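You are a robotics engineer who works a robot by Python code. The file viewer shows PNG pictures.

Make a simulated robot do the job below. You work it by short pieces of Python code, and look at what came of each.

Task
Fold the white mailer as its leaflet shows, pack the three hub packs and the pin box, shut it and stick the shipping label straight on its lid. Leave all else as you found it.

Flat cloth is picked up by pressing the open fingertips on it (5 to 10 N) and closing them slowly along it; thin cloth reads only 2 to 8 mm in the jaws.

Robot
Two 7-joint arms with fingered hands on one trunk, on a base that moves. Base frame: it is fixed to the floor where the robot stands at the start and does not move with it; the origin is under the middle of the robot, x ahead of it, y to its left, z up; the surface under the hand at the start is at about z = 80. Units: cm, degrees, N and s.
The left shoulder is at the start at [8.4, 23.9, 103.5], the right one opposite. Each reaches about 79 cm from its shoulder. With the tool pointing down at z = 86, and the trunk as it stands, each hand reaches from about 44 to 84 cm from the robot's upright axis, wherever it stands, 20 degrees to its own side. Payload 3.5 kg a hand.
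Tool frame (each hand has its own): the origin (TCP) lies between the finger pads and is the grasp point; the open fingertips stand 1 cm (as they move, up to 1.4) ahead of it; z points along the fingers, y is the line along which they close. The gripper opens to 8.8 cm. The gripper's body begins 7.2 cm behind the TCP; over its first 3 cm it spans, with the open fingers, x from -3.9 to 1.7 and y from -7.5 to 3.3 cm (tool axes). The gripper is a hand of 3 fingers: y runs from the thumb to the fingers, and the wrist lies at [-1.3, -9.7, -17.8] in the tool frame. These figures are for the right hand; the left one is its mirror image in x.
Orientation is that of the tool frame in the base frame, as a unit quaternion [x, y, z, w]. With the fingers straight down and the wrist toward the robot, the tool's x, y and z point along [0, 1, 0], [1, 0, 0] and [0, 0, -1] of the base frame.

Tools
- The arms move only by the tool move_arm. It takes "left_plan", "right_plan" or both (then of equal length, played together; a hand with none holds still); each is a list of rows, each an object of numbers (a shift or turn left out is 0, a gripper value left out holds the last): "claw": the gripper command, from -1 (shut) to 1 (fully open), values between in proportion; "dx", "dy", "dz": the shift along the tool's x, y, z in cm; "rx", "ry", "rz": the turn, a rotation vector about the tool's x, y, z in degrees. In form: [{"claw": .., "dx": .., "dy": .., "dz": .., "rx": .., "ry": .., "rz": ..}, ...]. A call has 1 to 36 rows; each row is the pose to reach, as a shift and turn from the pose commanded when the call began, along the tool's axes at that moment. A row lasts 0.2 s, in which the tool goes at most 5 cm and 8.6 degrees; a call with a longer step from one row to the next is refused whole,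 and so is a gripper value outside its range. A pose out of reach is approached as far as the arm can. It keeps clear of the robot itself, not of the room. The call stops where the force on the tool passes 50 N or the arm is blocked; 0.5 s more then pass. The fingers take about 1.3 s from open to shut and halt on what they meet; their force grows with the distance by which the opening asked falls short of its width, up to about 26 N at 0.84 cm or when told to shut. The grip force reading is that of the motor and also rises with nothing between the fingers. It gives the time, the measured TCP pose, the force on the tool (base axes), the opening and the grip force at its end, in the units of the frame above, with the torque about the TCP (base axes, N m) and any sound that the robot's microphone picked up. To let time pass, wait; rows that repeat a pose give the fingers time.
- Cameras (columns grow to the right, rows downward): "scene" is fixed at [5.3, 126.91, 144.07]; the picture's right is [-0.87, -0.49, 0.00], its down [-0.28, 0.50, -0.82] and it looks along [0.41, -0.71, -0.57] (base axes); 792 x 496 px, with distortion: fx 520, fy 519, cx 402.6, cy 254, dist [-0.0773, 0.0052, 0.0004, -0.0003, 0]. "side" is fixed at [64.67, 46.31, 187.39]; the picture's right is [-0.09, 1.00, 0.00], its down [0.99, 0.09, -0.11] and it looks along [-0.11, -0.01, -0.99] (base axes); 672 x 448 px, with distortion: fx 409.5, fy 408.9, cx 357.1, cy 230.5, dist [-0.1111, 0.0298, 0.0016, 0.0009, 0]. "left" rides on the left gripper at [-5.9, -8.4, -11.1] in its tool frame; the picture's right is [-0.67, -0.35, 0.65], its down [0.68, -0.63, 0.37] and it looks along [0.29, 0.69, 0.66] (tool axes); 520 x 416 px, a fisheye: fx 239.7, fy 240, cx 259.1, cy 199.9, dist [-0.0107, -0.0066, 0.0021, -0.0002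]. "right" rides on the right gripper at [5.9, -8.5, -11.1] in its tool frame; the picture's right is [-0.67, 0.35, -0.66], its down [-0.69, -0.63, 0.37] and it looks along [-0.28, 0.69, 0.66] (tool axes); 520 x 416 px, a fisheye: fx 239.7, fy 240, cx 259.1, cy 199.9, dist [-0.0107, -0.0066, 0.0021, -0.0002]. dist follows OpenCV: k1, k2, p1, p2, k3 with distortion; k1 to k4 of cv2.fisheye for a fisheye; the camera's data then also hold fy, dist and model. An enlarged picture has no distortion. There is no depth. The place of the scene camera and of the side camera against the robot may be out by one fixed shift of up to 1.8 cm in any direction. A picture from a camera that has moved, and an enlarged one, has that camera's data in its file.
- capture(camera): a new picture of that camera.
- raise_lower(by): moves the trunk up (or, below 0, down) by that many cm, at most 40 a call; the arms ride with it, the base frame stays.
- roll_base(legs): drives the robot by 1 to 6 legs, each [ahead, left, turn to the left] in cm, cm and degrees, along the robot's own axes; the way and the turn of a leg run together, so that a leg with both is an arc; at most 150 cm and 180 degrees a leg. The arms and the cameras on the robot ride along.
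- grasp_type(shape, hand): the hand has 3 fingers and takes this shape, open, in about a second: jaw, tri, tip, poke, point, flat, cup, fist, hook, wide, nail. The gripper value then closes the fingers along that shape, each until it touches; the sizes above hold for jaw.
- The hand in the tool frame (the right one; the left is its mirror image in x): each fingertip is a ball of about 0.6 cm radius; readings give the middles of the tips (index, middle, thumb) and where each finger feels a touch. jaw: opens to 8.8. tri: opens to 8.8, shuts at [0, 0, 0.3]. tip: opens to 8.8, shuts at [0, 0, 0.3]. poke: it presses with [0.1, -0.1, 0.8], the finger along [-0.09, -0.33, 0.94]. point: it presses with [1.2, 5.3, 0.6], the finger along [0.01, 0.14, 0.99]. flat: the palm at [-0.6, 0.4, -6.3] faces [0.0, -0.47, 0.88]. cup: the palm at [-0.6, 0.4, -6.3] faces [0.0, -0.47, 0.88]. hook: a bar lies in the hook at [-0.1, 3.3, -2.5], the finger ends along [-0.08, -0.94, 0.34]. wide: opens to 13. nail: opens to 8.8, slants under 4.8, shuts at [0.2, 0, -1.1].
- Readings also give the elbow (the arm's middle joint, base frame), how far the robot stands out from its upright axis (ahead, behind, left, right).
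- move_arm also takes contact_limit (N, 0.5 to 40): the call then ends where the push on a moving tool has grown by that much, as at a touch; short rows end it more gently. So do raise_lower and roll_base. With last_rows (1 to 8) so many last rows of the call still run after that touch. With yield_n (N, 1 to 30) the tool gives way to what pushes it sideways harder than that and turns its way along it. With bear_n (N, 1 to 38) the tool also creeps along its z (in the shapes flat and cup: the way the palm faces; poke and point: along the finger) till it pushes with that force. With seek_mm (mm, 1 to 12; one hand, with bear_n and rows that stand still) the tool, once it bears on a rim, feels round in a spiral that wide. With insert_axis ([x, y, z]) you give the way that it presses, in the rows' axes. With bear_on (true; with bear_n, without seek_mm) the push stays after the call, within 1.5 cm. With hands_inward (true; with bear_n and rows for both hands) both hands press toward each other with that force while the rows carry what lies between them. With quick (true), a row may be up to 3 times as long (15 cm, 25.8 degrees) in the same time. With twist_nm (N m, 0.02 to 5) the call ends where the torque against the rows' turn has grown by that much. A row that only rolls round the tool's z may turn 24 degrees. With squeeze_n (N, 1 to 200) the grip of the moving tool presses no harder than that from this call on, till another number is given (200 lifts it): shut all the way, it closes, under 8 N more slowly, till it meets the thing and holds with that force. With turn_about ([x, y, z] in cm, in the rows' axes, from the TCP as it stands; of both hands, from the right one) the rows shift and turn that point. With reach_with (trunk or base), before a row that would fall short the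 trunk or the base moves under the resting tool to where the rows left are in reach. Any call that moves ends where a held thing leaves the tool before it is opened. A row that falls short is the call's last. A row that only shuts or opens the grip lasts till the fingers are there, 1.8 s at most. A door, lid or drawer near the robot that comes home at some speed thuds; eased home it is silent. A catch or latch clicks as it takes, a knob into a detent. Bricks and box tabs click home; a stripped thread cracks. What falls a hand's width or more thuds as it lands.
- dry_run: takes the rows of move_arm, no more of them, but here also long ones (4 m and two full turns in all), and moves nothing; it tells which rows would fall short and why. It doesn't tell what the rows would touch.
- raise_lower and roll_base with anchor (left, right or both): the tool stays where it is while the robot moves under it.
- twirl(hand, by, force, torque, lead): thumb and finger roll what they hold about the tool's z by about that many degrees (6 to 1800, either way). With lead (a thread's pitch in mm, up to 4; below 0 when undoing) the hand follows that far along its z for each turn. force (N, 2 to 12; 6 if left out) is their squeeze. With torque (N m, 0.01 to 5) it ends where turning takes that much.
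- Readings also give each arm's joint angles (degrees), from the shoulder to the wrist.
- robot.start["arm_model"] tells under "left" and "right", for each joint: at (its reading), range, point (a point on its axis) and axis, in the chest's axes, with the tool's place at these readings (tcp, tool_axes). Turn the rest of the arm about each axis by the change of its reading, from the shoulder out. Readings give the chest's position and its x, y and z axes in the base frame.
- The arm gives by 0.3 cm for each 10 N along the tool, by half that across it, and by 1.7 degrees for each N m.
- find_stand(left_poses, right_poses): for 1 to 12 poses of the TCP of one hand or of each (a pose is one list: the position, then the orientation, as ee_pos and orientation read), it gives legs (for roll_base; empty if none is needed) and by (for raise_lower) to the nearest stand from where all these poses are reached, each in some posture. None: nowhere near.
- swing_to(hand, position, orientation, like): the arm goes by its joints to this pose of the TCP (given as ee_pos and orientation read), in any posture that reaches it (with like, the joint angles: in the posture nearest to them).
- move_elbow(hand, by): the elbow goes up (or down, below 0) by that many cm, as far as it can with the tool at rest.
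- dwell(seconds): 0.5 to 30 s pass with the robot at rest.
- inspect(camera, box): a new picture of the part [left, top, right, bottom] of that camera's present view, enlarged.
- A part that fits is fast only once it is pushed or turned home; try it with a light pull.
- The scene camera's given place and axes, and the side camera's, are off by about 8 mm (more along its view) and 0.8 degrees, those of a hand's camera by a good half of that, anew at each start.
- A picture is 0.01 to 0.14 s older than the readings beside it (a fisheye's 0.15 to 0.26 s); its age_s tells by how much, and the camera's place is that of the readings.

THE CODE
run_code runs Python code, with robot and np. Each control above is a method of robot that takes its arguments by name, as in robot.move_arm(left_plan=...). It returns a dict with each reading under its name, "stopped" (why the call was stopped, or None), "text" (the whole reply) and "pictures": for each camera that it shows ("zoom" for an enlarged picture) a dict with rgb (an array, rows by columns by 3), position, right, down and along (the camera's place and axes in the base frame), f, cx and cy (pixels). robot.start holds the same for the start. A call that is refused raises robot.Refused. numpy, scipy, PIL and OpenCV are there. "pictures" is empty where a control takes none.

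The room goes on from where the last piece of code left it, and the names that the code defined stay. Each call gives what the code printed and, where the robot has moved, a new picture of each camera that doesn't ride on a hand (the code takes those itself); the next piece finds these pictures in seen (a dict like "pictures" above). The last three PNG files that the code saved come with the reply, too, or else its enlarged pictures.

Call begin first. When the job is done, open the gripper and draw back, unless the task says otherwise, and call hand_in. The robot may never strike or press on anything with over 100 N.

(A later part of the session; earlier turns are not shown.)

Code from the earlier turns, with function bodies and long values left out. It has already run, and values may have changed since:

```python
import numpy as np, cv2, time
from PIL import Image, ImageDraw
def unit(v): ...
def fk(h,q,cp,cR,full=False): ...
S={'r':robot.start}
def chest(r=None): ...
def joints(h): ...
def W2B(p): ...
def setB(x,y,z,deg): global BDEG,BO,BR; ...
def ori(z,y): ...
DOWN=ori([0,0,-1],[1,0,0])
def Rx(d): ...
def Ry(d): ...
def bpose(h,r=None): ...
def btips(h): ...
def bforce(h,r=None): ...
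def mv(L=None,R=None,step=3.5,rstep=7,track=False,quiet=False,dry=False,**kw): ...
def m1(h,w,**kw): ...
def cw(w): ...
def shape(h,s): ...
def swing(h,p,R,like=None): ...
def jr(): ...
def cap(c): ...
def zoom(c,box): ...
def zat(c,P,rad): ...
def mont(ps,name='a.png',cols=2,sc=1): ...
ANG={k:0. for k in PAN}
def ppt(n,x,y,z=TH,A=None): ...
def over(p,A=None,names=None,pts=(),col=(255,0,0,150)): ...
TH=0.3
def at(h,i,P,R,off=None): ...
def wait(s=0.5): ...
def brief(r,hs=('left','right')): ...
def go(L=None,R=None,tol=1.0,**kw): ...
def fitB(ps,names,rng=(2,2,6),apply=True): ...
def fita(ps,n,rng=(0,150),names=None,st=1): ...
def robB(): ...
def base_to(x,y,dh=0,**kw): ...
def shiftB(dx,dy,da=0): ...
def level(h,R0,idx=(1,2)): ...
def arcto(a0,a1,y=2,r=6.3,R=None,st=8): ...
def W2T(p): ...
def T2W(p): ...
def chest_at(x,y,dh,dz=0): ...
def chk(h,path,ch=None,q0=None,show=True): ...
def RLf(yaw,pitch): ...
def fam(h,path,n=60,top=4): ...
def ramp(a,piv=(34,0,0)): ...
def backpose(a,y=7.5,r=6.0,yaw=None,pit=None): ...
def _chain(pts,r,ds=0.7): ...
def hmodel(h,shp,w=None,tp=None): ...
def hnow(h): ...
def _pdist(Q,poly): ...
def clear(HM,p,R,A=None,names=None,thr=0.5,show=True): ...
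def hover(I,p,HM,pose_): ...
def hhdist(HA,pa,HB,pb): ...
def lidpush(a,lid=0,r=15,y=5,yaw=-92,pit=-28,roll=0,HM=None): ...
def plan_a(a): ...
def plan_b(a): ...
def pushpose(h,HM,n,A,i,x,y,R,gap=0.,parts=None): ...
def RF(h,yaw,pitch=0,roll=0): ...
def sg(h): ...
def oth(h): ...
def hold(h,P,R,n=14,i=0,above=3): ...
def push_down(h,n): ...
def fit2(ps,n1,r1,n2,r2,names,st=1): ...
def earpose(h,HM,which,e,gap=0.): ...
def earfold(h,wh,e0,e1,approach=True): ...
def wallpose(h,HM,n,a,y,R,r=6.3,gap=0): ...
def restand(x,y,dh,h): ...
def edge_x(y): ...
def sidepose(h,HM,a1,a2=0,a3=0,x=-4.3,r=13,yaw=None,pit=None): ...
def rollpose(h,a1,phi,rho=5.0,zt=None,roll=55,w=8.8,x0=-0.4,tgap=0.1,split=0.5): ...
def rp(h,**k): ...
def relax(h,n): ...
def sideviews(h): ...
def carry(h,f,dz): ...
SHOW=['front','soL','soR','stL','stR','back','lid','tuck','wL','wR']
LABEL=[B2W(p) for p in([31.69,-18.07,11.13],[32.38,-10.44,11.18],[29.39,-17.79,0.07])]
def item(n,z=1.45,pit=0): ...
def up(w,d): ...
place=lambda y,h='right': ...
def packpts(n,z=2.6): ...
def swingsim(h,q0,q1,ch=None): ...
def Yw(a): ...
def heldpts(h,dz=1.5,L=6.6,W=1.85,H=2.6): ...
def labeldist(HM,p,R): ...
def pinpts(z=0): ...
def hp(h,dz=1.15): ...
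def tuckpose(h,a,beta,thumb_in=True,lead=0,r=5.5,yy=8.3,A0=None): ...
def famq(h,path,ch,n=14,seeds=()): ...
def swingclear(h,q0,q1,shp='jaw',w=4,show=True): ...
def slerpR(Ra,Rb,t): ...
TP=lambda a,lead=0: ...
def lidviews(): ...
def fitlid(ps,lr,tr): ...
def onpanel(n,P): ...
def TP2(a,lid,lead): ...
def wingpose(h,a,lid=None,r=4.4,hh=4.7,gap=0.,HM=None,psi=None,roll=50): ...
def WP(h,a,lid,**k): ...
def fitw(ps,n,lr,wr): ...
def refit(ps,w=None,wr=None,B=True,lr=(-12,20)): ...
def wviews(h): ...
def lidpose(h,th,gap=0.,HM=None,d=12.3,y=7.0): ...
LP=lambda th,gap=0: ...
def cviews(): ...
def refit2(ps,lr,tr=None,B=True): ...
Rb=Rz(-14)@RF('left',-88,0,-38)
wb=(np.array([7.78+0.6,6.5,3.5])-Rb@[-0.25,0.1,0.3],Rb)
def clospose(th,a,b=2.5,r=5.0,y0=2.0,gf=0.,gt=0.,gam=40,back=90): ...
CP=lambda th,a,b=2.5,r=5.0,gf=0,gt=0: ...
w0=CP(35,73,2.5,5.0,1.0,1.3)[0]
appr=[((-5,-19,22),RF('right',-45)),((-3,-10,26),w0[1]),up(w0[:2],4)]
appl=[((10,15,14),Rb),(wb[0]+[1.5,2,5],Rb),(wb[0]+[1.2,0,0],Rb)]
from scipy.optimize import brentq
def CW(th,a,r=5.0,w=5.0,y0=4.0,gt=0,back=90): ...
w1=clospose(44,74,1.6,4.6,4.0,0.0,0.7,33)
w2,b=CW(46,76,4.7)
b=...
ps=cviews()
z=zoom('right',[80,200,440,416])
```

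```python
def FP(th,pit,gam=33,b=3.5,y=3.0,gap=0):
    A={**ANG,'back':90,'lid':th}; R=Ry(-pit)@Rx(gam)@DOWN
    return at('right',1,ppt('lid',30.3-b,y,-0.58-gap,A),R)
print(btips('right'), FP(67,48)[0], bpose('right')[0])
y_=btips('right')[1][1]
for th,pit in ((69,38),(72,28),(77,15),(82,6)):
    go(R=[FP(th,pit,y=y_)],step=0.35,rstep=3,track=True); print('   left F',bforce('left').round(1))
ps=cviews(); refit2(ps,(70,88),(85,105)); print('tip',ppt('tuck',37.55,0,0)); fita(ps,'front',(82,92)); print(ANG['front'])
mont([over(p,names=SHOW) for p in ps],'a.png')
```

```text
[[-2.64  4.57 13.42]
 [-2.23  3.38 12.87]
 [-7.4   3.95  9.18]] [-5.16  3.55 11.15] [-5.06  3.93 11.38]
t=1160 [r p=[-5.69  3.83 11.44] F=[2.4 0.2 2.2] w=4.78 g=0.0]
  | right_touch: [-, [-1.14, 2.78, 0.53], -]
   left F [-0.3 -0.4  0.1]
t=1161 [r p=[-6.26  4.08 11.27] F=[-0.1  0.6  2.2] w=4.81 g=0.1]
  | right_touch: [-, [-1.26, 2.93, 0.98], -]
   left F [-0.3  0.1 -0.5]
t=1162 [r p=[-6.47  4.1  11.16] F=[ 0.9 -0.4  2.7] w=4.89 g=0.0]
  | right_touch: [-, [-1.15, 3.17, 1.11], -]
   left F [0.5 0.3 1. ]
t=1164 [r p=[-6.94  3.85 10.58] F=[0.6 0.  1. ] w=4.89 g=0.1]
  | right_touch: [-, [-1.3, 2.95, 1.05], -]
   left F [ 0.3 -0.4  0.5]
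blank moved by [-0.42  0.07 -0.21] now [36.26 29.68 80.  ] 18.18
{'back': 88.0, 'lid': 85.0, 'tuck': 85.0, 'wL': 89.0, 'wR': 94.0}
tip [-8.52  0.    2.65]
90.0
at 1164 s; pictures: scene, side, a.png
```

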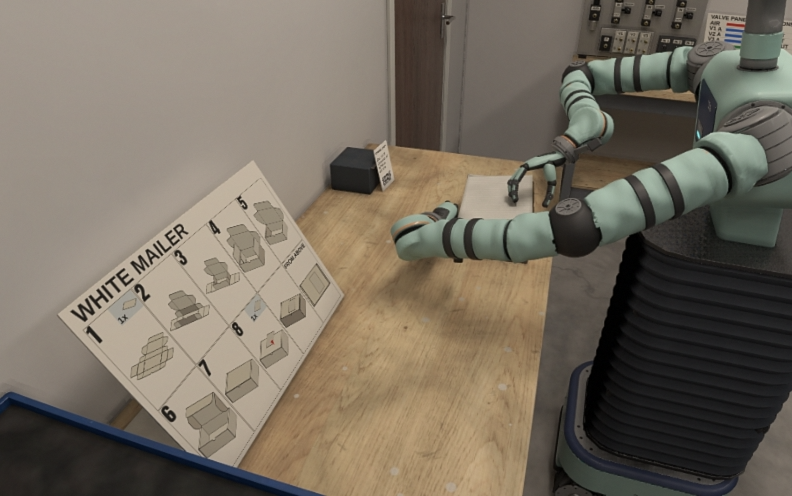

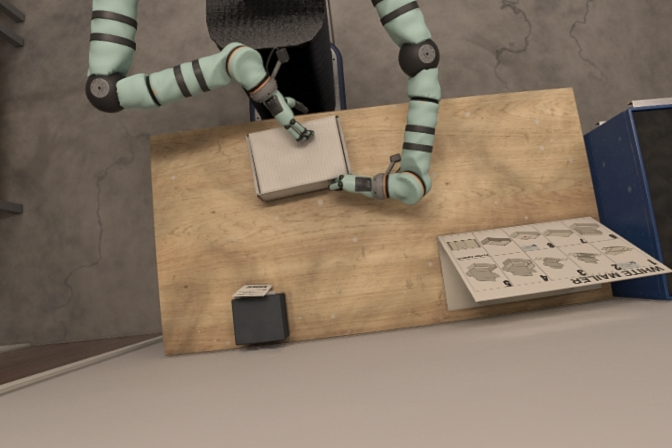

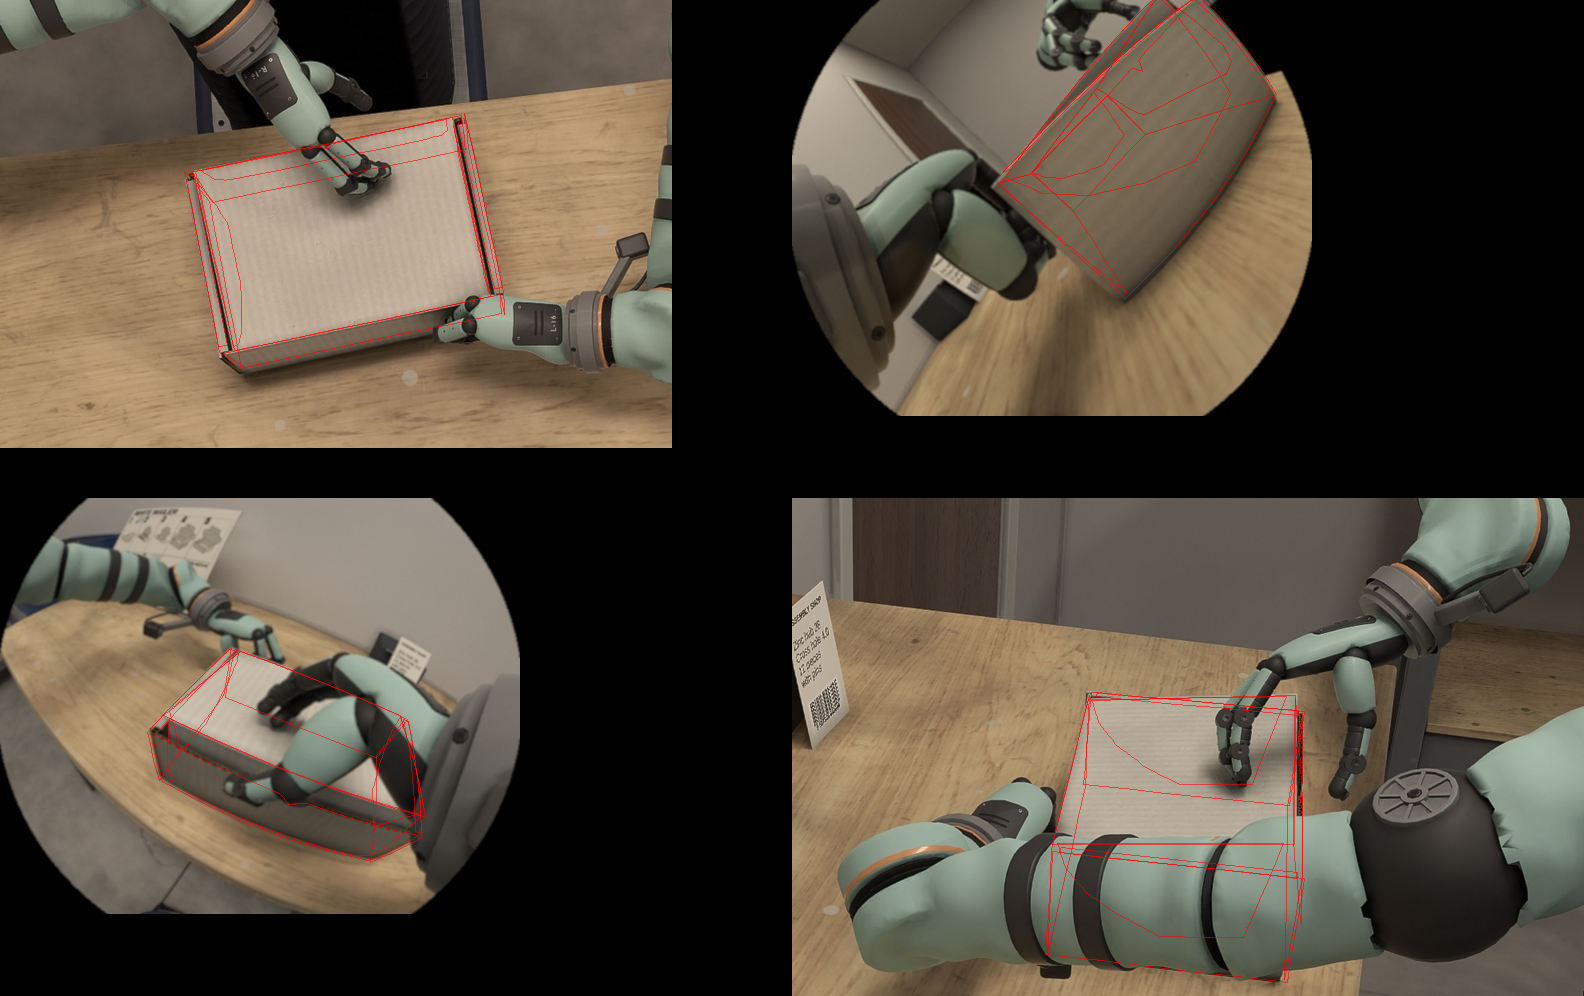

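```python
setB(36.67,29.75,80,18.38); ANG['tuck']=92
p,R=bpose('right')
r=m1('right',(p+[-0.1,0,-2.4],R),step=0.15,contact_limit=7); print(btips('right')[1]); print([l for l in r['text'].split('\n') if 'heard' in l])
print(bforce('right',wait(0.6)))
ps=cviews(); mont([ps[0],ps[2],ps[3],ps[1]],'a.png')
```

```text
t=1167 STOP: stopped in row 16 (right hand): the force on the tool changed by as much as was asked; the commanded pose now  [r p=[-7.01  3.84  8.85] F=[ 0.4 -1.   3.1] w=4.89 g=0.1]
  | left_touch: [[-1.27, 1.69, -3.26], -, -] | right_touch: [-, [-1.28, 3.04, 1.06], -]
[-3.84  3.24  8.53]
[]
[-0.63 -0.95  3.6 ]
at 1168 s; pictures: scene, side, a.png
```

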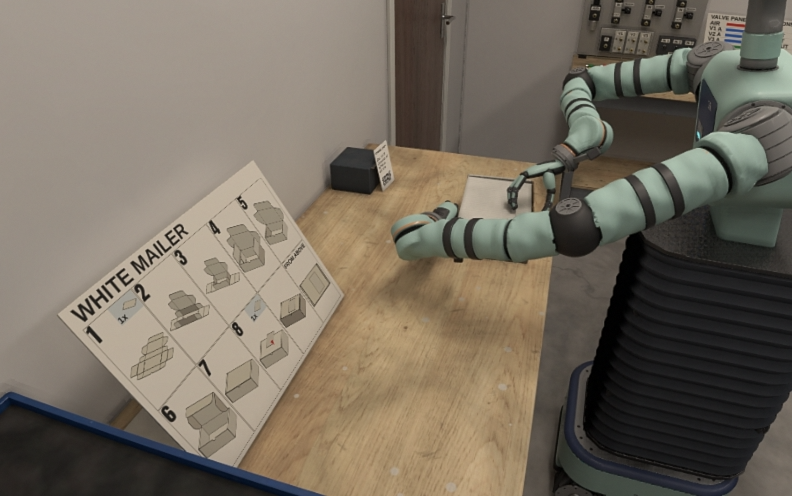

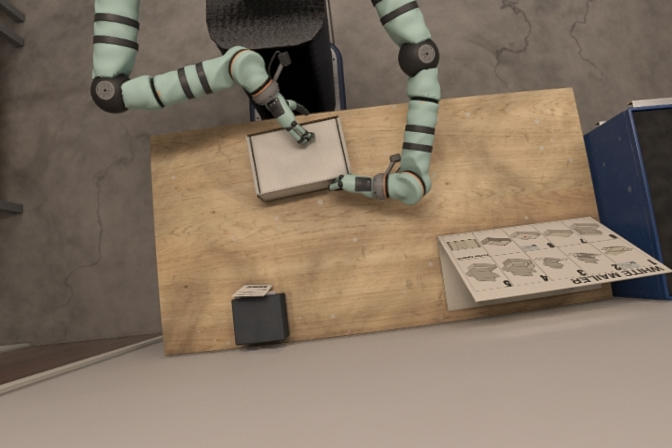

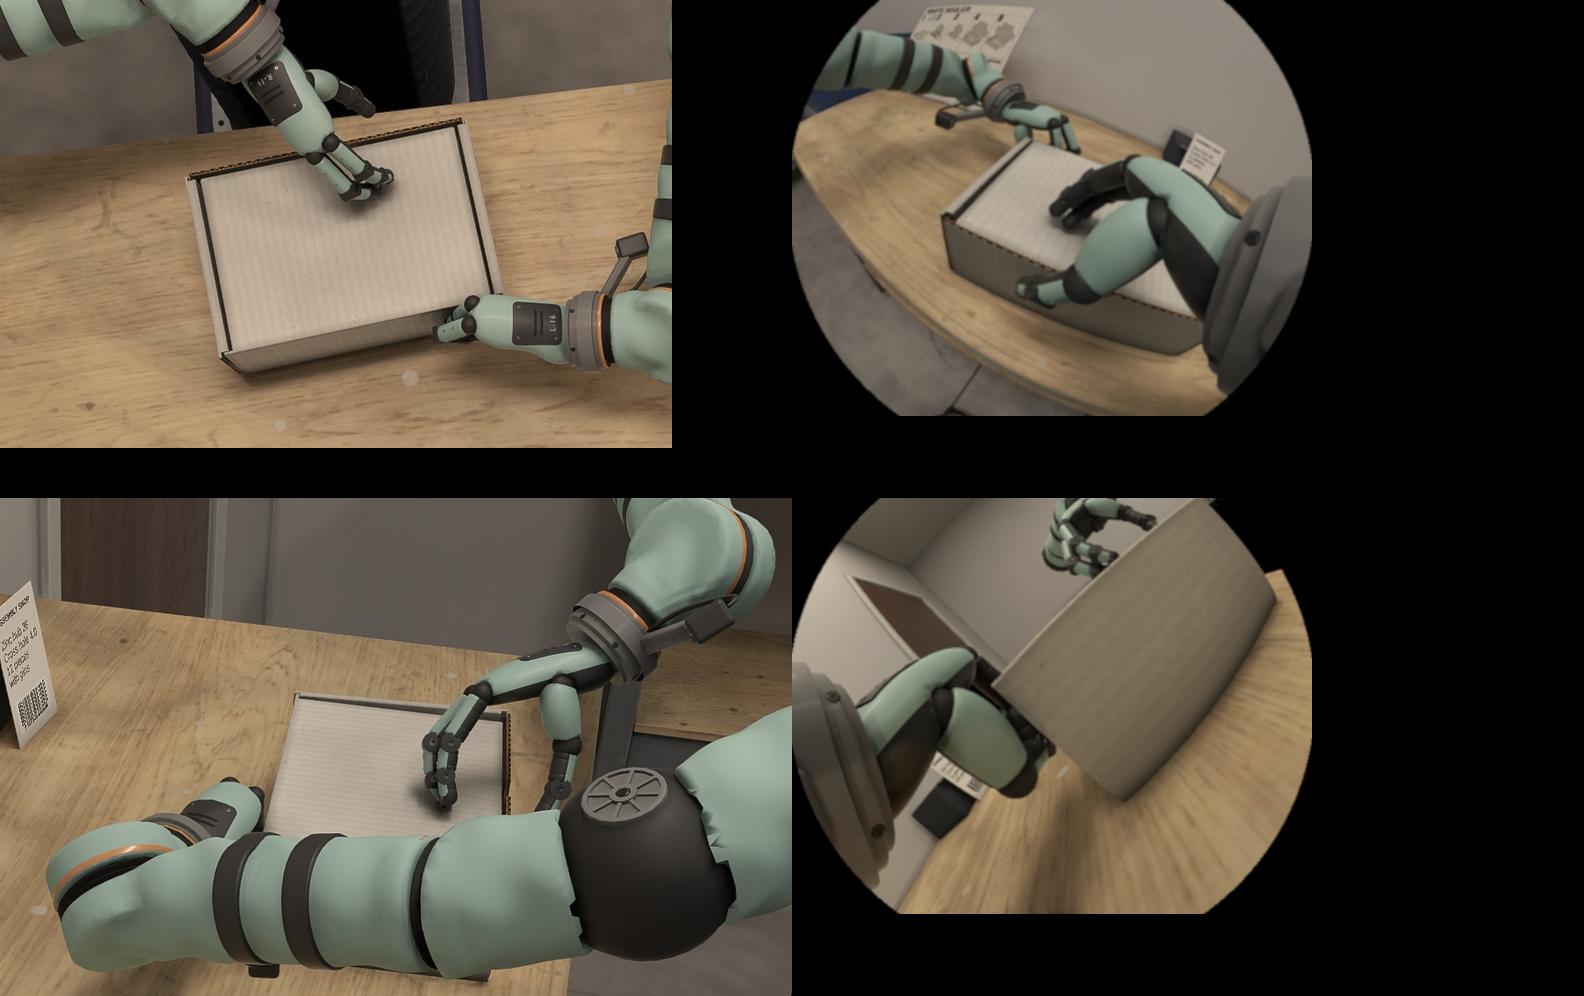

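```python
p,R=bpose('right')
go(R=[(p+[0,0,1.0],R)],step=0.1); go(R=[(p+[0,0,4],R)],step=0.4); go(R=[(p+[0,-8,8],R)],step=2,quiet=True)
p,R=bpose('left'); go(L=[(p+[1.5,0,0],R),(p+[2,10,3],R),((0,26,9),RF('left',-88,0,-30))],step=2,quiet=True)
wait(3)
ps=[zat('side',(0,0,8),16),cap('left'),cap('right'),zat('scene',(0,0,6),14)]
ANG.update(front=88,back=90,lid=89,tuck=92)
fitB(ps,['soL','soR','stL','stR'],rng=(0.8,0.8,3))
fita(ps,'front',(82,92),st=0.5); fit2(ps,'back',(84,92),'lid',(75,98),['back','lid'],st=0.5); print({k:ANG[k] for k in('front','back','lid')})
mont([ps[0],ps[3]],'a.png'); mont([over(ps[0],names=['front','back','lid','soL','soR']),over(ps[3],names=['front','back','lid','soL','soR'])],'b.png')
```

```text
t=1170 [r p=[-6.94  3.92  9.88] F=[-0.2 -0.9  0.2] w=4.89 g=0.1]
t=1172 [r p=[-6.94  3.82 12.83] F=[0.8 0.2 0.5] w=4.89 g=0.1]
blank moved by [ 0.01  0.   -0.05] now [36.68 29.76 80.  ] 18.33
{'front': 90.0, 'back': 91.0, 'lid': 90.0}
at 1181 s; pictures: scene, side, a.png, b.png
```

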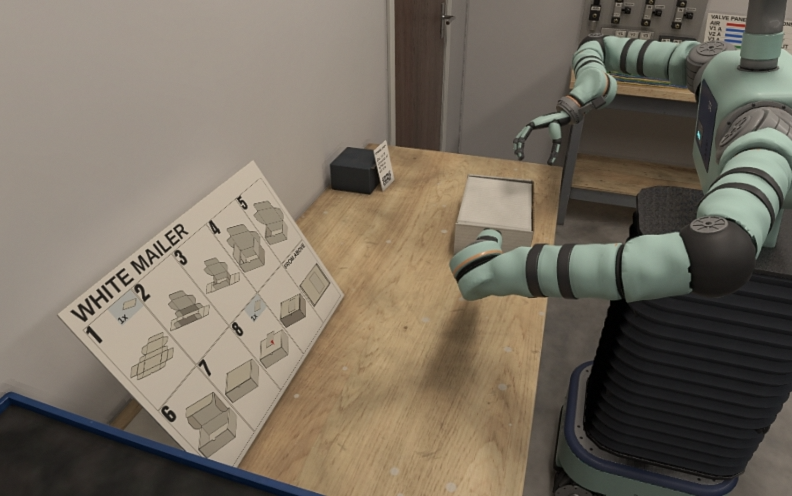

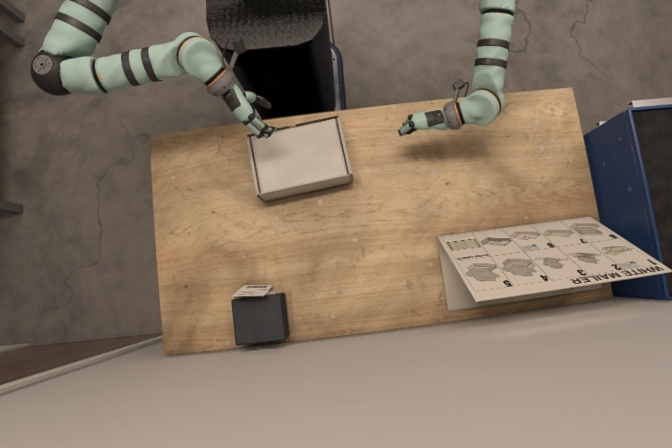

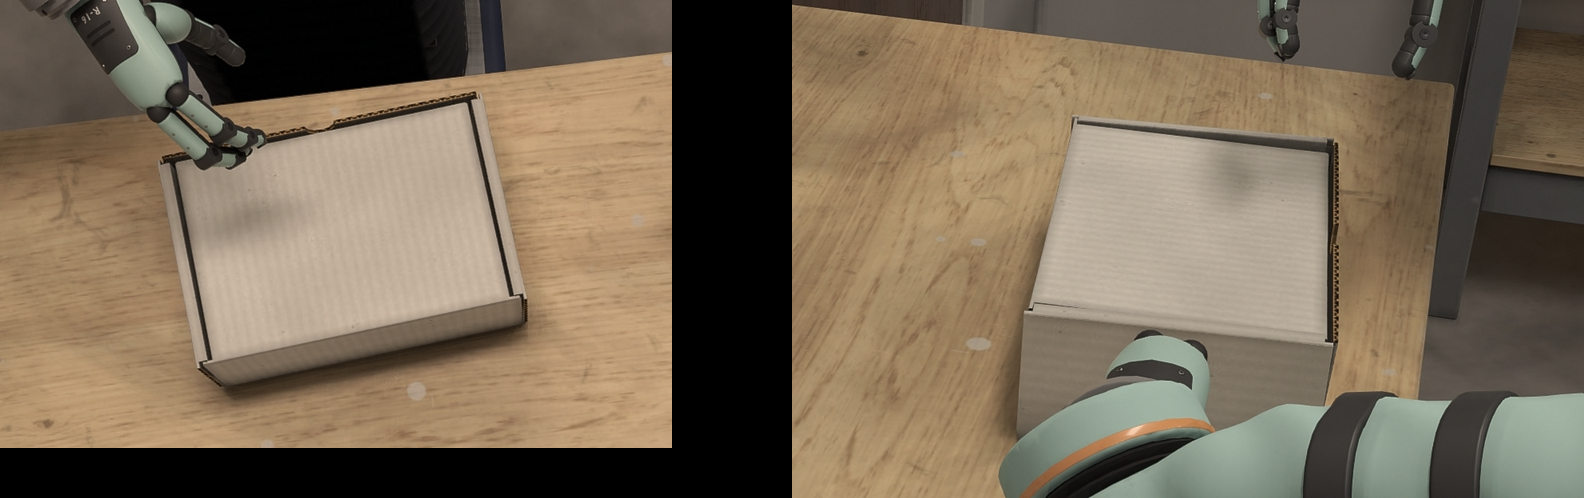

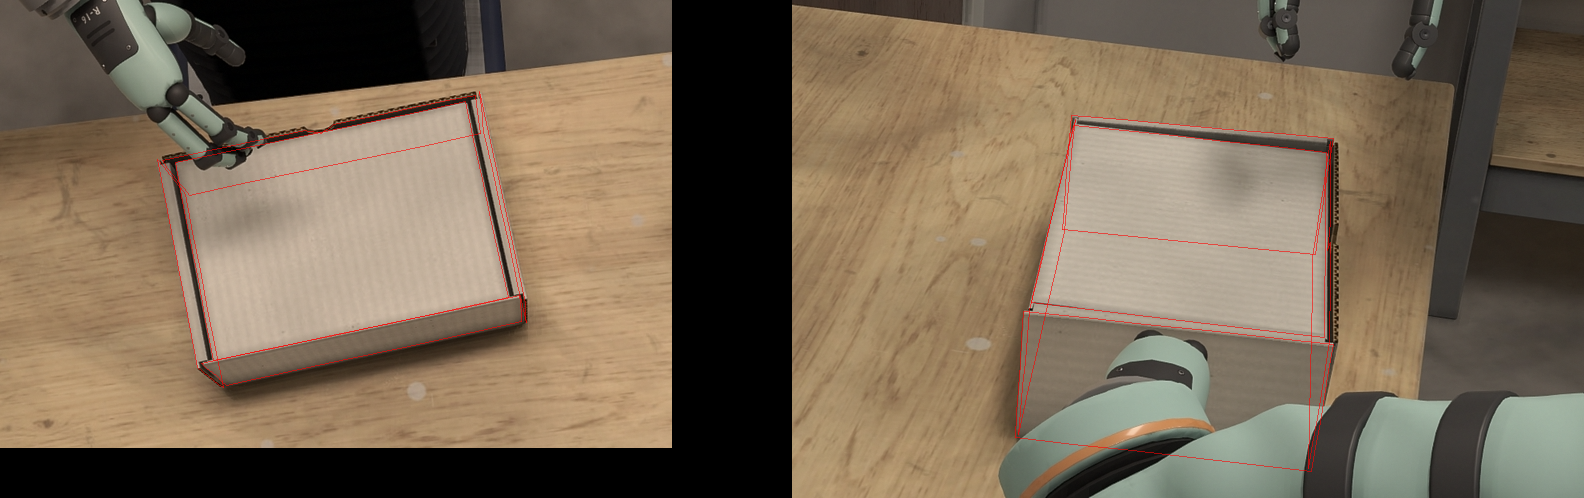

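```python
z1=zoom('scene',[240,295,305,375]); z2=zoom('scene',[290,255,345,315]); z3=zoom('side',[440,228,520,262])
mont([z1,z2],'a.png'); 
Lb=W2B(np.array(LABEL)); print(Lb)
cL=(Lb[1]+Lb[2])/2
z4=zat('scene',cL,8); z5=zat('side',cL,8)
mont([z3,over(z5,names=[],pts=Lb),over(z4,names=[],pts=Lb)],'b.png')
```

```text
[[ 30.25 -21.37  11.13]
 [ 31.65 -13.84  11.18]
 [ 27.99 -20.88   0.07]]
at 1181 s; pictures: a.png, b.png
```

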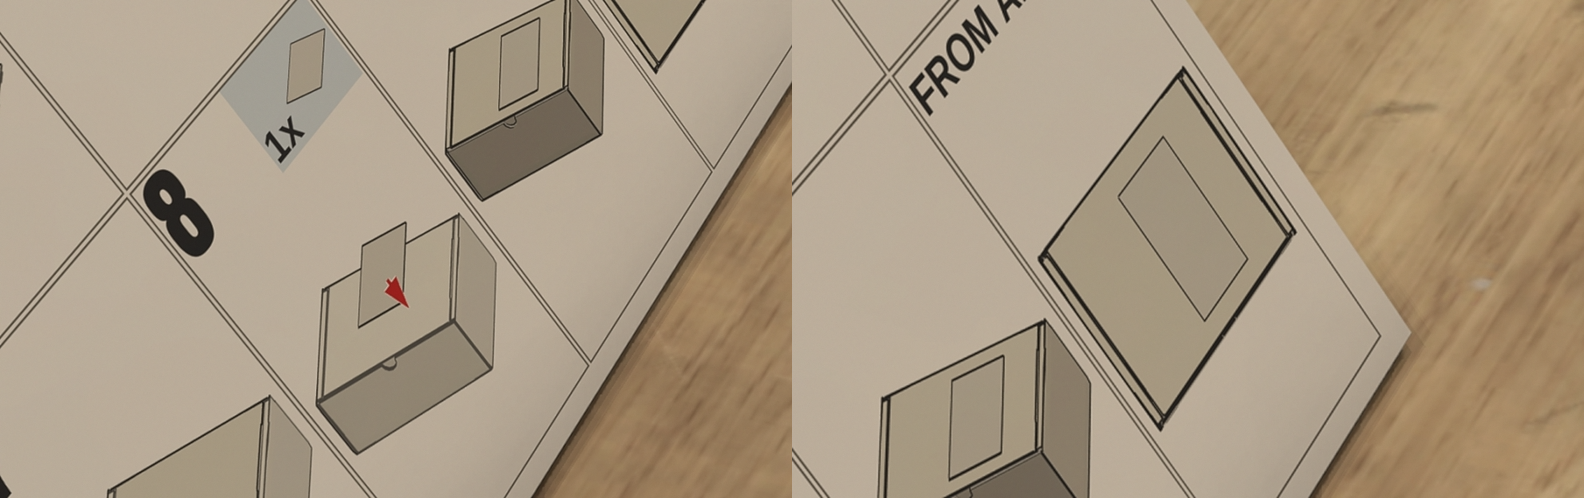

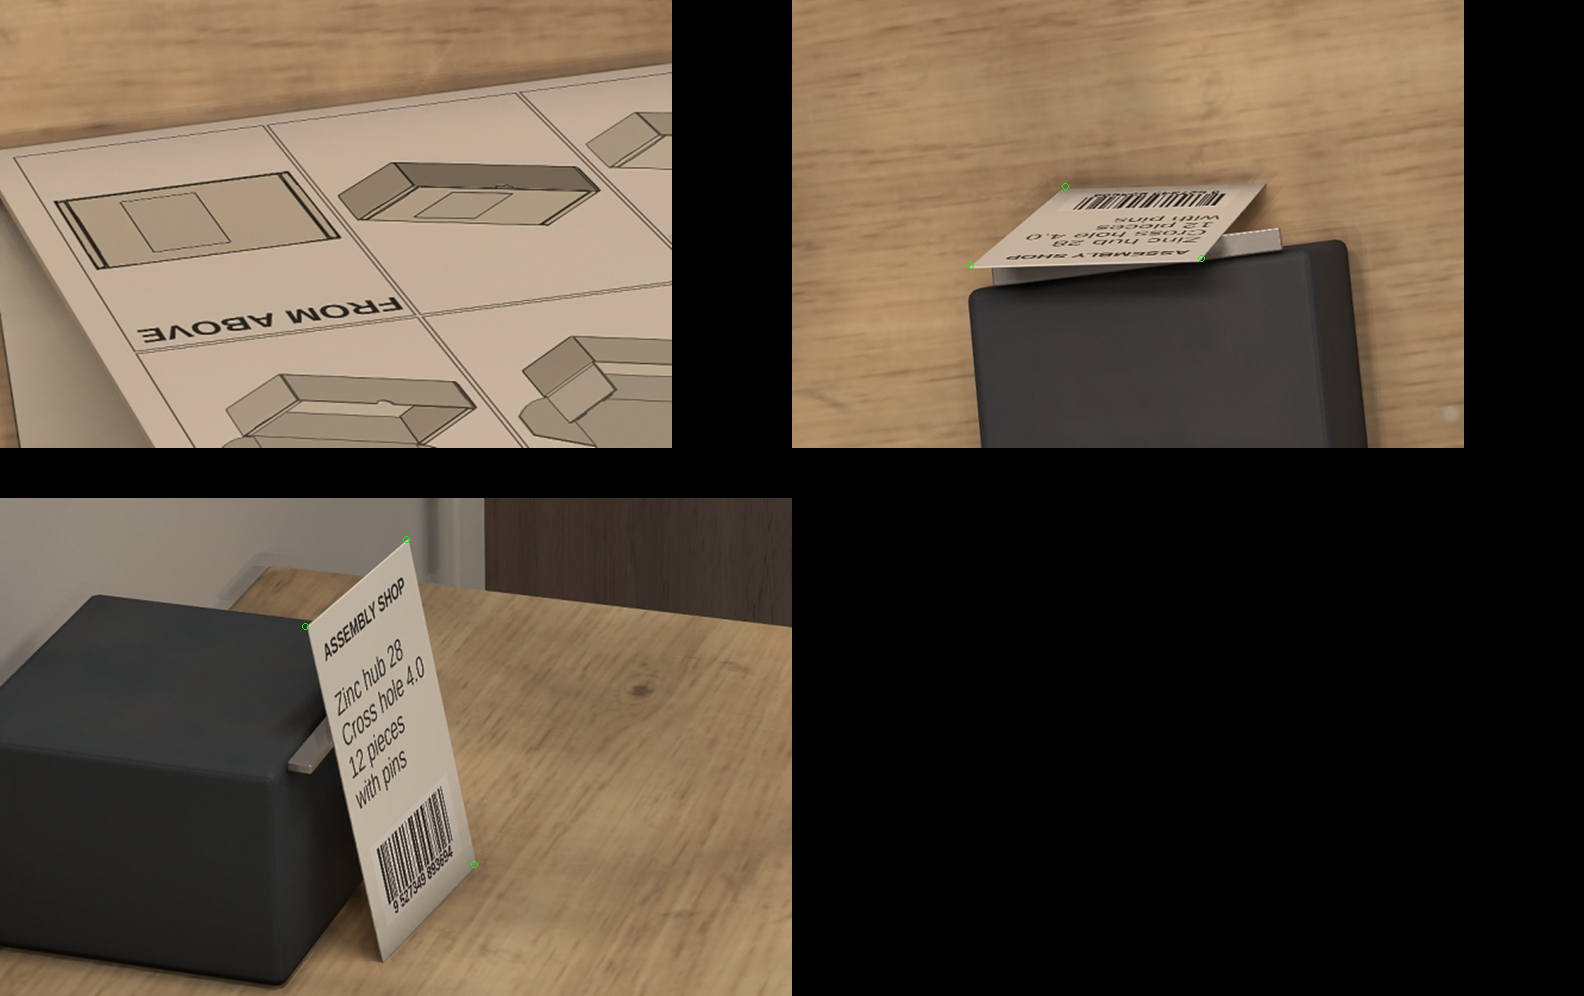

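```python
zA=zoom('scene',[300,258,338,310]); zB=zoom('side',[442,234,486,258])
mont([zA,zB],'a.png')
def rect_(p,src,s=30,W=23.7,H=15.5,m=1.5):
    dst=np.float32([[m,m],[m+W,m],[m+W,m+H],[m,m+H]])*s
    M=cv2.getPerspectiveTransform(np.float32(src),dst); im=cv2.warpPerspective(p['rgb'],M,(int((W+2*m)*s),int((H+2*m)*s)),flags=cv2.INTER_CUBIC)
    return Image.fromarray(im),M
# corners as back-left, back-right, front-right, front-left of the drawn box
I1,M1=rect_(z2,[(1040-792,258),(1184-792,68),(1296-792,232),(1161-792,430)])
I2,M2=rect_(z3,[(340,238),(95,269),(55,202),(290,172)])
for M,pts in((M1,[(1118-792,196),(1163-792,137),(1248-792,259),(1205-792,320)]),(M2,[(230,242),(153,252),(120,201),(195,192)])):
    q=cv2.perspectiveTransform(np.float32([pts]),M)[0]/30-1.5-[23.7/2,15.5/2]; print(q.round(2).tolist(),q.mean(0))
mont([I1,I2],'b.png')
```

```text
[[-1.82, -5.81], [5.66, -5.75], [5.76, 5.71], [-1.74, 5.66]] [ 1.97 -0.05]
[[-1.84, -5.7], [5.67, -5.75], [5.71, 6.12], [-1.79, 6.0]] [1.94 0.17]
at 1181 s; pictures: a.png, b.png
```

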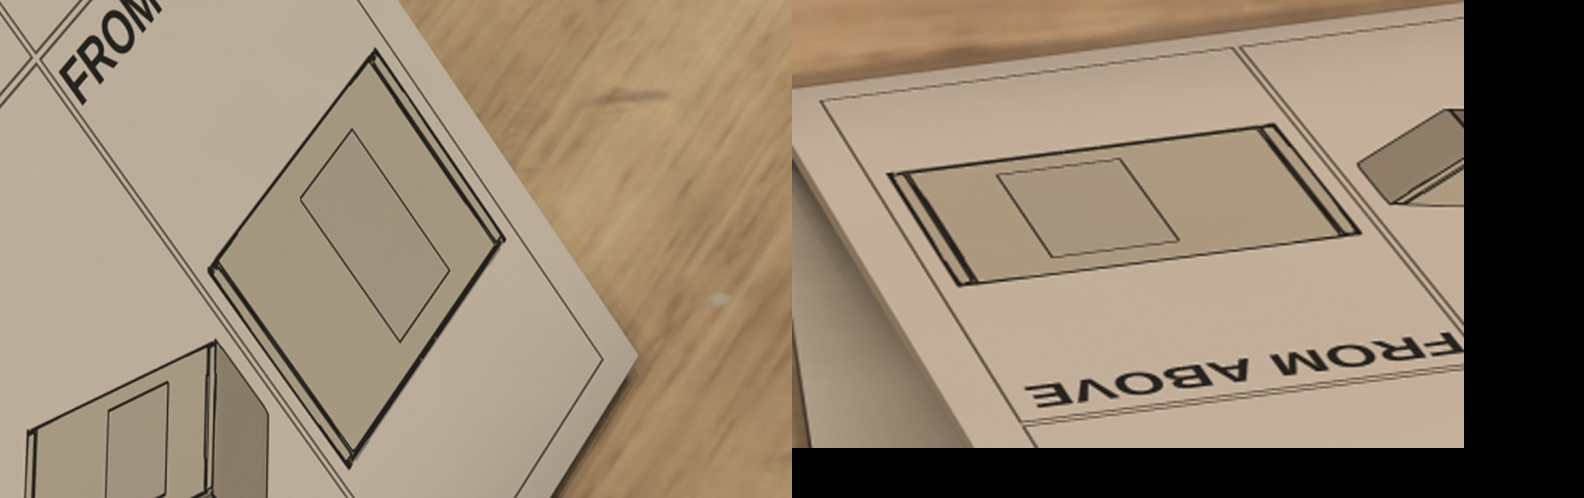

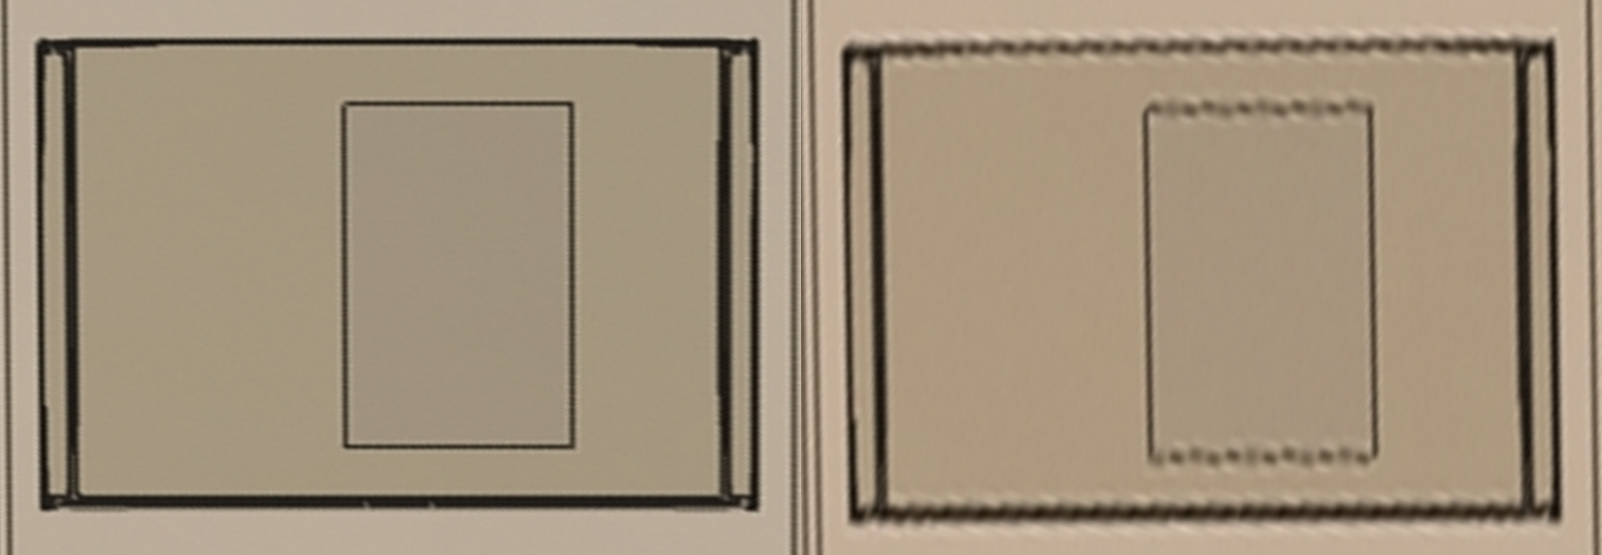

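```python
LW,LH=7.66,11.35
def frame3(TR,TL,BR_):
    u=unit(TR-BR_); v=TL-TR; v=unit(v-u*(v@u)); return np.stack([u,v,np.cross(u,v)],1),(TL+BR_)/2
def labpts(F): return np.array([F[1]+F[0]@[a*LH/2,b*LW/2,0] for a,b in((1,-1),(1,1),(-1,1),(-1,-1))])
LF0=frame3(*W2B(np.array(LABEL)))
def graspL(beta,pu=4.0,pv=-2.45,off=0.):
    b=np.radians(beta); R=ori([-np.sin(b),np.cos(b),0],[0,0,-1]); return R,np.array([pu,pv,off])-R@[0,0,0.3]
def toolat(F,G): return (F[1]+F[0]@G[1],F[0]@G[0])
ZL=7.92
def layF(al,lift=0.,cx=0.,cy=-2.0):
    R=Rx(-al); e=np.array([cx,cy+LW/2,ZL+lift]); return R,e-R@[0,LW/2,0]
def slerpF(Fa,Fb,t): return slerpR(Fa[0],Fb[0],t),Fa[1]+(Fb[1]-Fa[1])*t
HMc=hmodel('right','jaw',0.1)
for beta in (10,25,40):
    G=graspL(beta)
    for al in (20,25,30): print(beta,al,'clr',min((round(float(v[0]),2),n,str(v[1])) for n,v in clear(HMc,*toolat(layF(al),G),show=False).items()))
    Fu=(LF0[0],LF0[1]+[-4,0,9]); Fe=layF(25,6)
    pth=[toolat(F,G) for F in [LF0,Fu]+[slerpF(Fu,Fe,t) for t in (.25,.5,.75,1)]+[layF(25)]]
    for st in [(-45,-10,5),(-44,-4,-5),(-44,-16,10)]:
        ch=chest_at(*st); f=famq('right',pth,ch,n=0,seeds=[[55,54,-15,95,104,-62,73],[80,60,-50,70,100,-40,60],[40,60,-30,70,-60,30,-100],[60,60,-40,70,-90,70,-100]])
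        print('  ',st,[(round(x[0]),x[1].round().astype(int).tolist(),x[2].round().astype(int).tolist()) for x in f[:3]])
print(robB(), edge_x(0),edge_x(-15))
```

```text
10 20 clr (-0.03, 'lid', 'middle')
10 25 clr (0.83, 'lid', 'middle')
10 30 clr (1.67, 'lid', 'middle')
   (-45, -10, 5) [(10, [58, 31, -28, 43, 127, -36, 26], [95, 46, -91, 93, 130, -58, 159]), (3, [56, 24, -9, 43, 107, -44, 33], [86, 45, -78, 93, 124, -68, 165])]
   (-44, -4, -5) []
   (-44, -16, 10) [(24, [51, 35, -29, 59, -86, 25, -148], [68, 34, -51, 94, -126, 93, -51]), (23, [52, 37, -34, 59, -78, 22, -149], [71, 37, -56, 94, -119, 87, -48]), (3, [48, 28, -14, 59, 95, -35, 48], [98, 44, -94, 95, 127, -52, 165])]
25 20 clr (-0.05, 'lid', 'middle')
25 25 clr (0.8, 'lid', 'middle')
25 30 clr (1.65, 'lid', 'middle')
   (-45, -10, 5) [(16, [63, 35, -36, 46, -91, 40, -156], [78, 36, -63, 78, -103, 95, -80]), (16, [65, 38, -44, 46, -82, 36, -156], [84, 38, -73, 78, -92, 87, -80]), (13, [65, 38, -44, 46, 117, -36, 42], [90, 39, -83, 79, 145, -80, 146])]
   (-44, -4, -5) []
   (-44, -16, 10) [(43, [63, 46, -53, 61, -91, 24, -129], [83, 37, -71, 80, -95, 85, -71]), (41, [59, 42, -41, 61, -103, 31, -131], [76, 33, -59, 80, -108, 94, -72]), (13, [63, 46, -53, 61, 101, -24, 63], [87, 38, -78, 80, 138, -79, 154])]
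40 20 clr (-0.15, 'lid', 'middle')
40 25 clr (0.69, 'lid', 'middle')
40 30 clr (1.51, 'lid', 'middle')
   (-45, -10, 5) [(24, [73, 40, -57, 46, -92, 42, -148], [89, 29, -79, 60, -87, 104, -107]), (23, [71, 38, -47, 46, -102, 46, -149], [85, 28, -70, 59, -98, 110, -107]), (9, [66, 32, -28, 45, 88, -55, 56], [80, 26, -58, 59, 146, -118, 151])]
   (-44, -4, -5) []
   (-44, -16, 10) [(49, [73, 47, -65, 60, -101, 34, -123], [89, 29, -79, 62, -85, 98, -98]), (43, [67, 44, -51, 60, -113, 42, -127], [83, 27, -67, 62, -100, 106, -98]), (10, [61, 36, -30, 60, 78, -54, 73], [78, 25, -56, 62, 142, -114, 155])]
[-49.79   0.12  -7.73] -13.472009311829929 -14.890643699352113
at 1181 s; pictures: none, as the robot has not moved
```

```python
Lb=W2B(np.array(LABEL))
G=graspL(27,off=0.15); wg=toolat(LF0,G)
go(R=[((2,-12,20),bpose('right')[1]),((12,-22,24),slerpR(bpose('right')[1],wg[1],0.6))],L=[((-1,24,13),bpose('left')[1])],step=2.5,quiet=True)
base_to(-45,-16,10,anchor='both'); brief(S['r']); jr()
def swinglabel(h,q0,q1):
    cp,cR=chest(); HM=hmodel(h,'jaw',4); d=99; mx=-99
    for t in np.linspace(0,1,25):
        p,R=fk(h,q0+(q1-q0)*t,cp,cR); pb,Rb_=W2B(p),BR.T@R; d=min(d,labeldist(HM,pb,Rb_)[0]); mx=max(mx,(HM[0][:,:3]@Rb_.T+pb)[:,0].max())
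    print('label dist',d,'max x',round(mx,1))
pre=(wg[0]-wg[1][:,2]*6,wg[1])
tR=((16,-26,24),slerpR(wg[1],toolat(layF(25),G)[1],0.3))
o=chk('right',[wg,pre,(pre[0]+[-6,-1,7],wg[1]),tR],q0=[63,46,-53,61,-91,24,-129]); qR=o[-1][2]
swingclear('right',joints('right'),qR); swinglabel('right',joints('right'),qR)
```

```text
robot at [-44.72 -16.05   9.67]
t=1190 [l p=[-0.96 23.82 13.13] F=[-0.1  0.   1. ] w=0.01 g=0.0] [r p=[ 12.21 -22.17  24.08] F=[0.3 0.5 0.6] w=4.90 g=0.2]
left [ 58.2  69.1 -51.9  62.5 -64.7 110.2  45.5] elbow [-28.27  35.39  28.36]
right [ 82.7  83.5 -71.9 120.9  65.  -39.1 127.8] elbow [-13.5  -60.37  38.45]
  e=0.0 mg=38 [  65.   44.  -53.   57.  -90.   27. -134.] elbow [ -6. -48.  23.] wrist [ 19. -35.  18.]
  e=0.0 mg=33 [  63.   52.  -50.   62.  -86.   31. -139.] elbow [ -8. -52.  24.] wrist [ 19. -40.  21.]
  e=0.0 mg=56 [  64.   69.  -55.   88.  -99.   29. -109.] elbow [-11. -58.  30.] wrist [ 13. -41.  28.]
  e=0.0 mg=44 [ 77.  78. -60. 100. -98.  57. -98.] elbow [-12. -59.  36.] wrist [  9. -40.  37.]
swing clr (np.float64(18.70873034321886), 'stR', 'thumb', np.float64(0.0)) box of path [ 12. -26.  24.] [ 16. -20.  33.]
label dist 16.9 max x 19.0
at 1190 s; pictures: scene, side
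```

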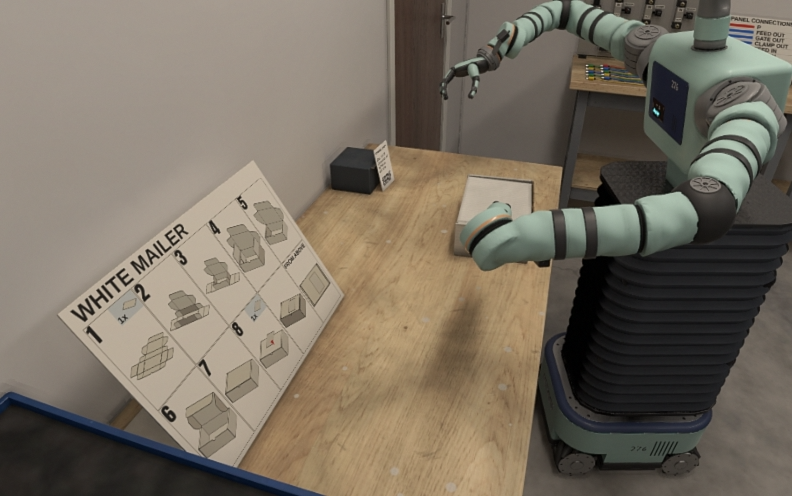

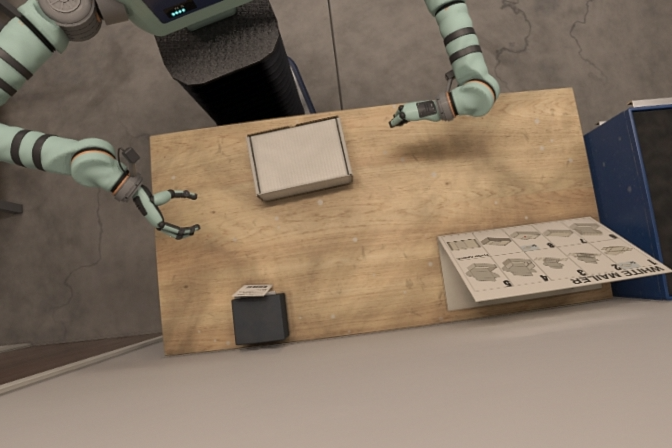

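```python
swing('right',*tR,like=qR); jr()
assert joints('right')[4]<0
go(R=[(pre[0]+[-6,-1,7],wg[1],cw(2.6)),(pre[0]+[-1,0,1],wg[1]),pre],step=2,quiet=True); brief(S['r'],['right']); jr()
mv(R=[wg]+[toolat(F,G) for F in [(LF0[0],LF0[1]+[-4,0,9])]+[slerpF((LF0[0],LF0[1]+[-4,0,9]),layF(25,6),t) for t in (.25,.5,.75,1)]+[layF(25)]],dry=True)
P=list(labpts(LF0))+[wg[0]+wg[1]@[0,0,0.3]]
a=zat('side',wg[0],9); b=zat('scene',wg[0],9); c=zoom('right',[100,120,380,380])
mont([over(a,names=[],pts=P),over(b,names=[],pts=P),over(c,names=[],pts=P)],'a.png')
```

```text
t=1194 [r p=[ 16.1  -26.08  23.89] F=[ 0.6 -0.1  0. ] w=4.90 g=0.0]
left [ 58.3  69.6 -51.6  63.2 -64.5 109.9  46. ] elbow [-28.11  35.46  28.44]
right [ 76.6  79.  -58.8 100.7 -97.3  57.9 -97.8] elbow [-11.87 -59.73  36.2 ]
t=1197 [r p=[ 29.83 -25.59  12.36] F=[-0.9 -0.2  0. ] w=2.69 g=0.0]
left [ 58.2  69.6 -51.6  63.2 -64.4 109.9  46. ] elbow [-28.11  35.46  28.44]
right [  63.6   53.2  -51.7   63.5  -85.1   30.2 -137.1] elbow [ -7.53 -52.04  25.03]
every row is in reach
right fingertips at the last pose, as now bent (base frame): [[42.0, 27.0, 89.2], [41.0, 26.0, 89.3], [41.2, 28.1, 92.7]]
at 1197 s; pictures: scene, side, a.png
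```

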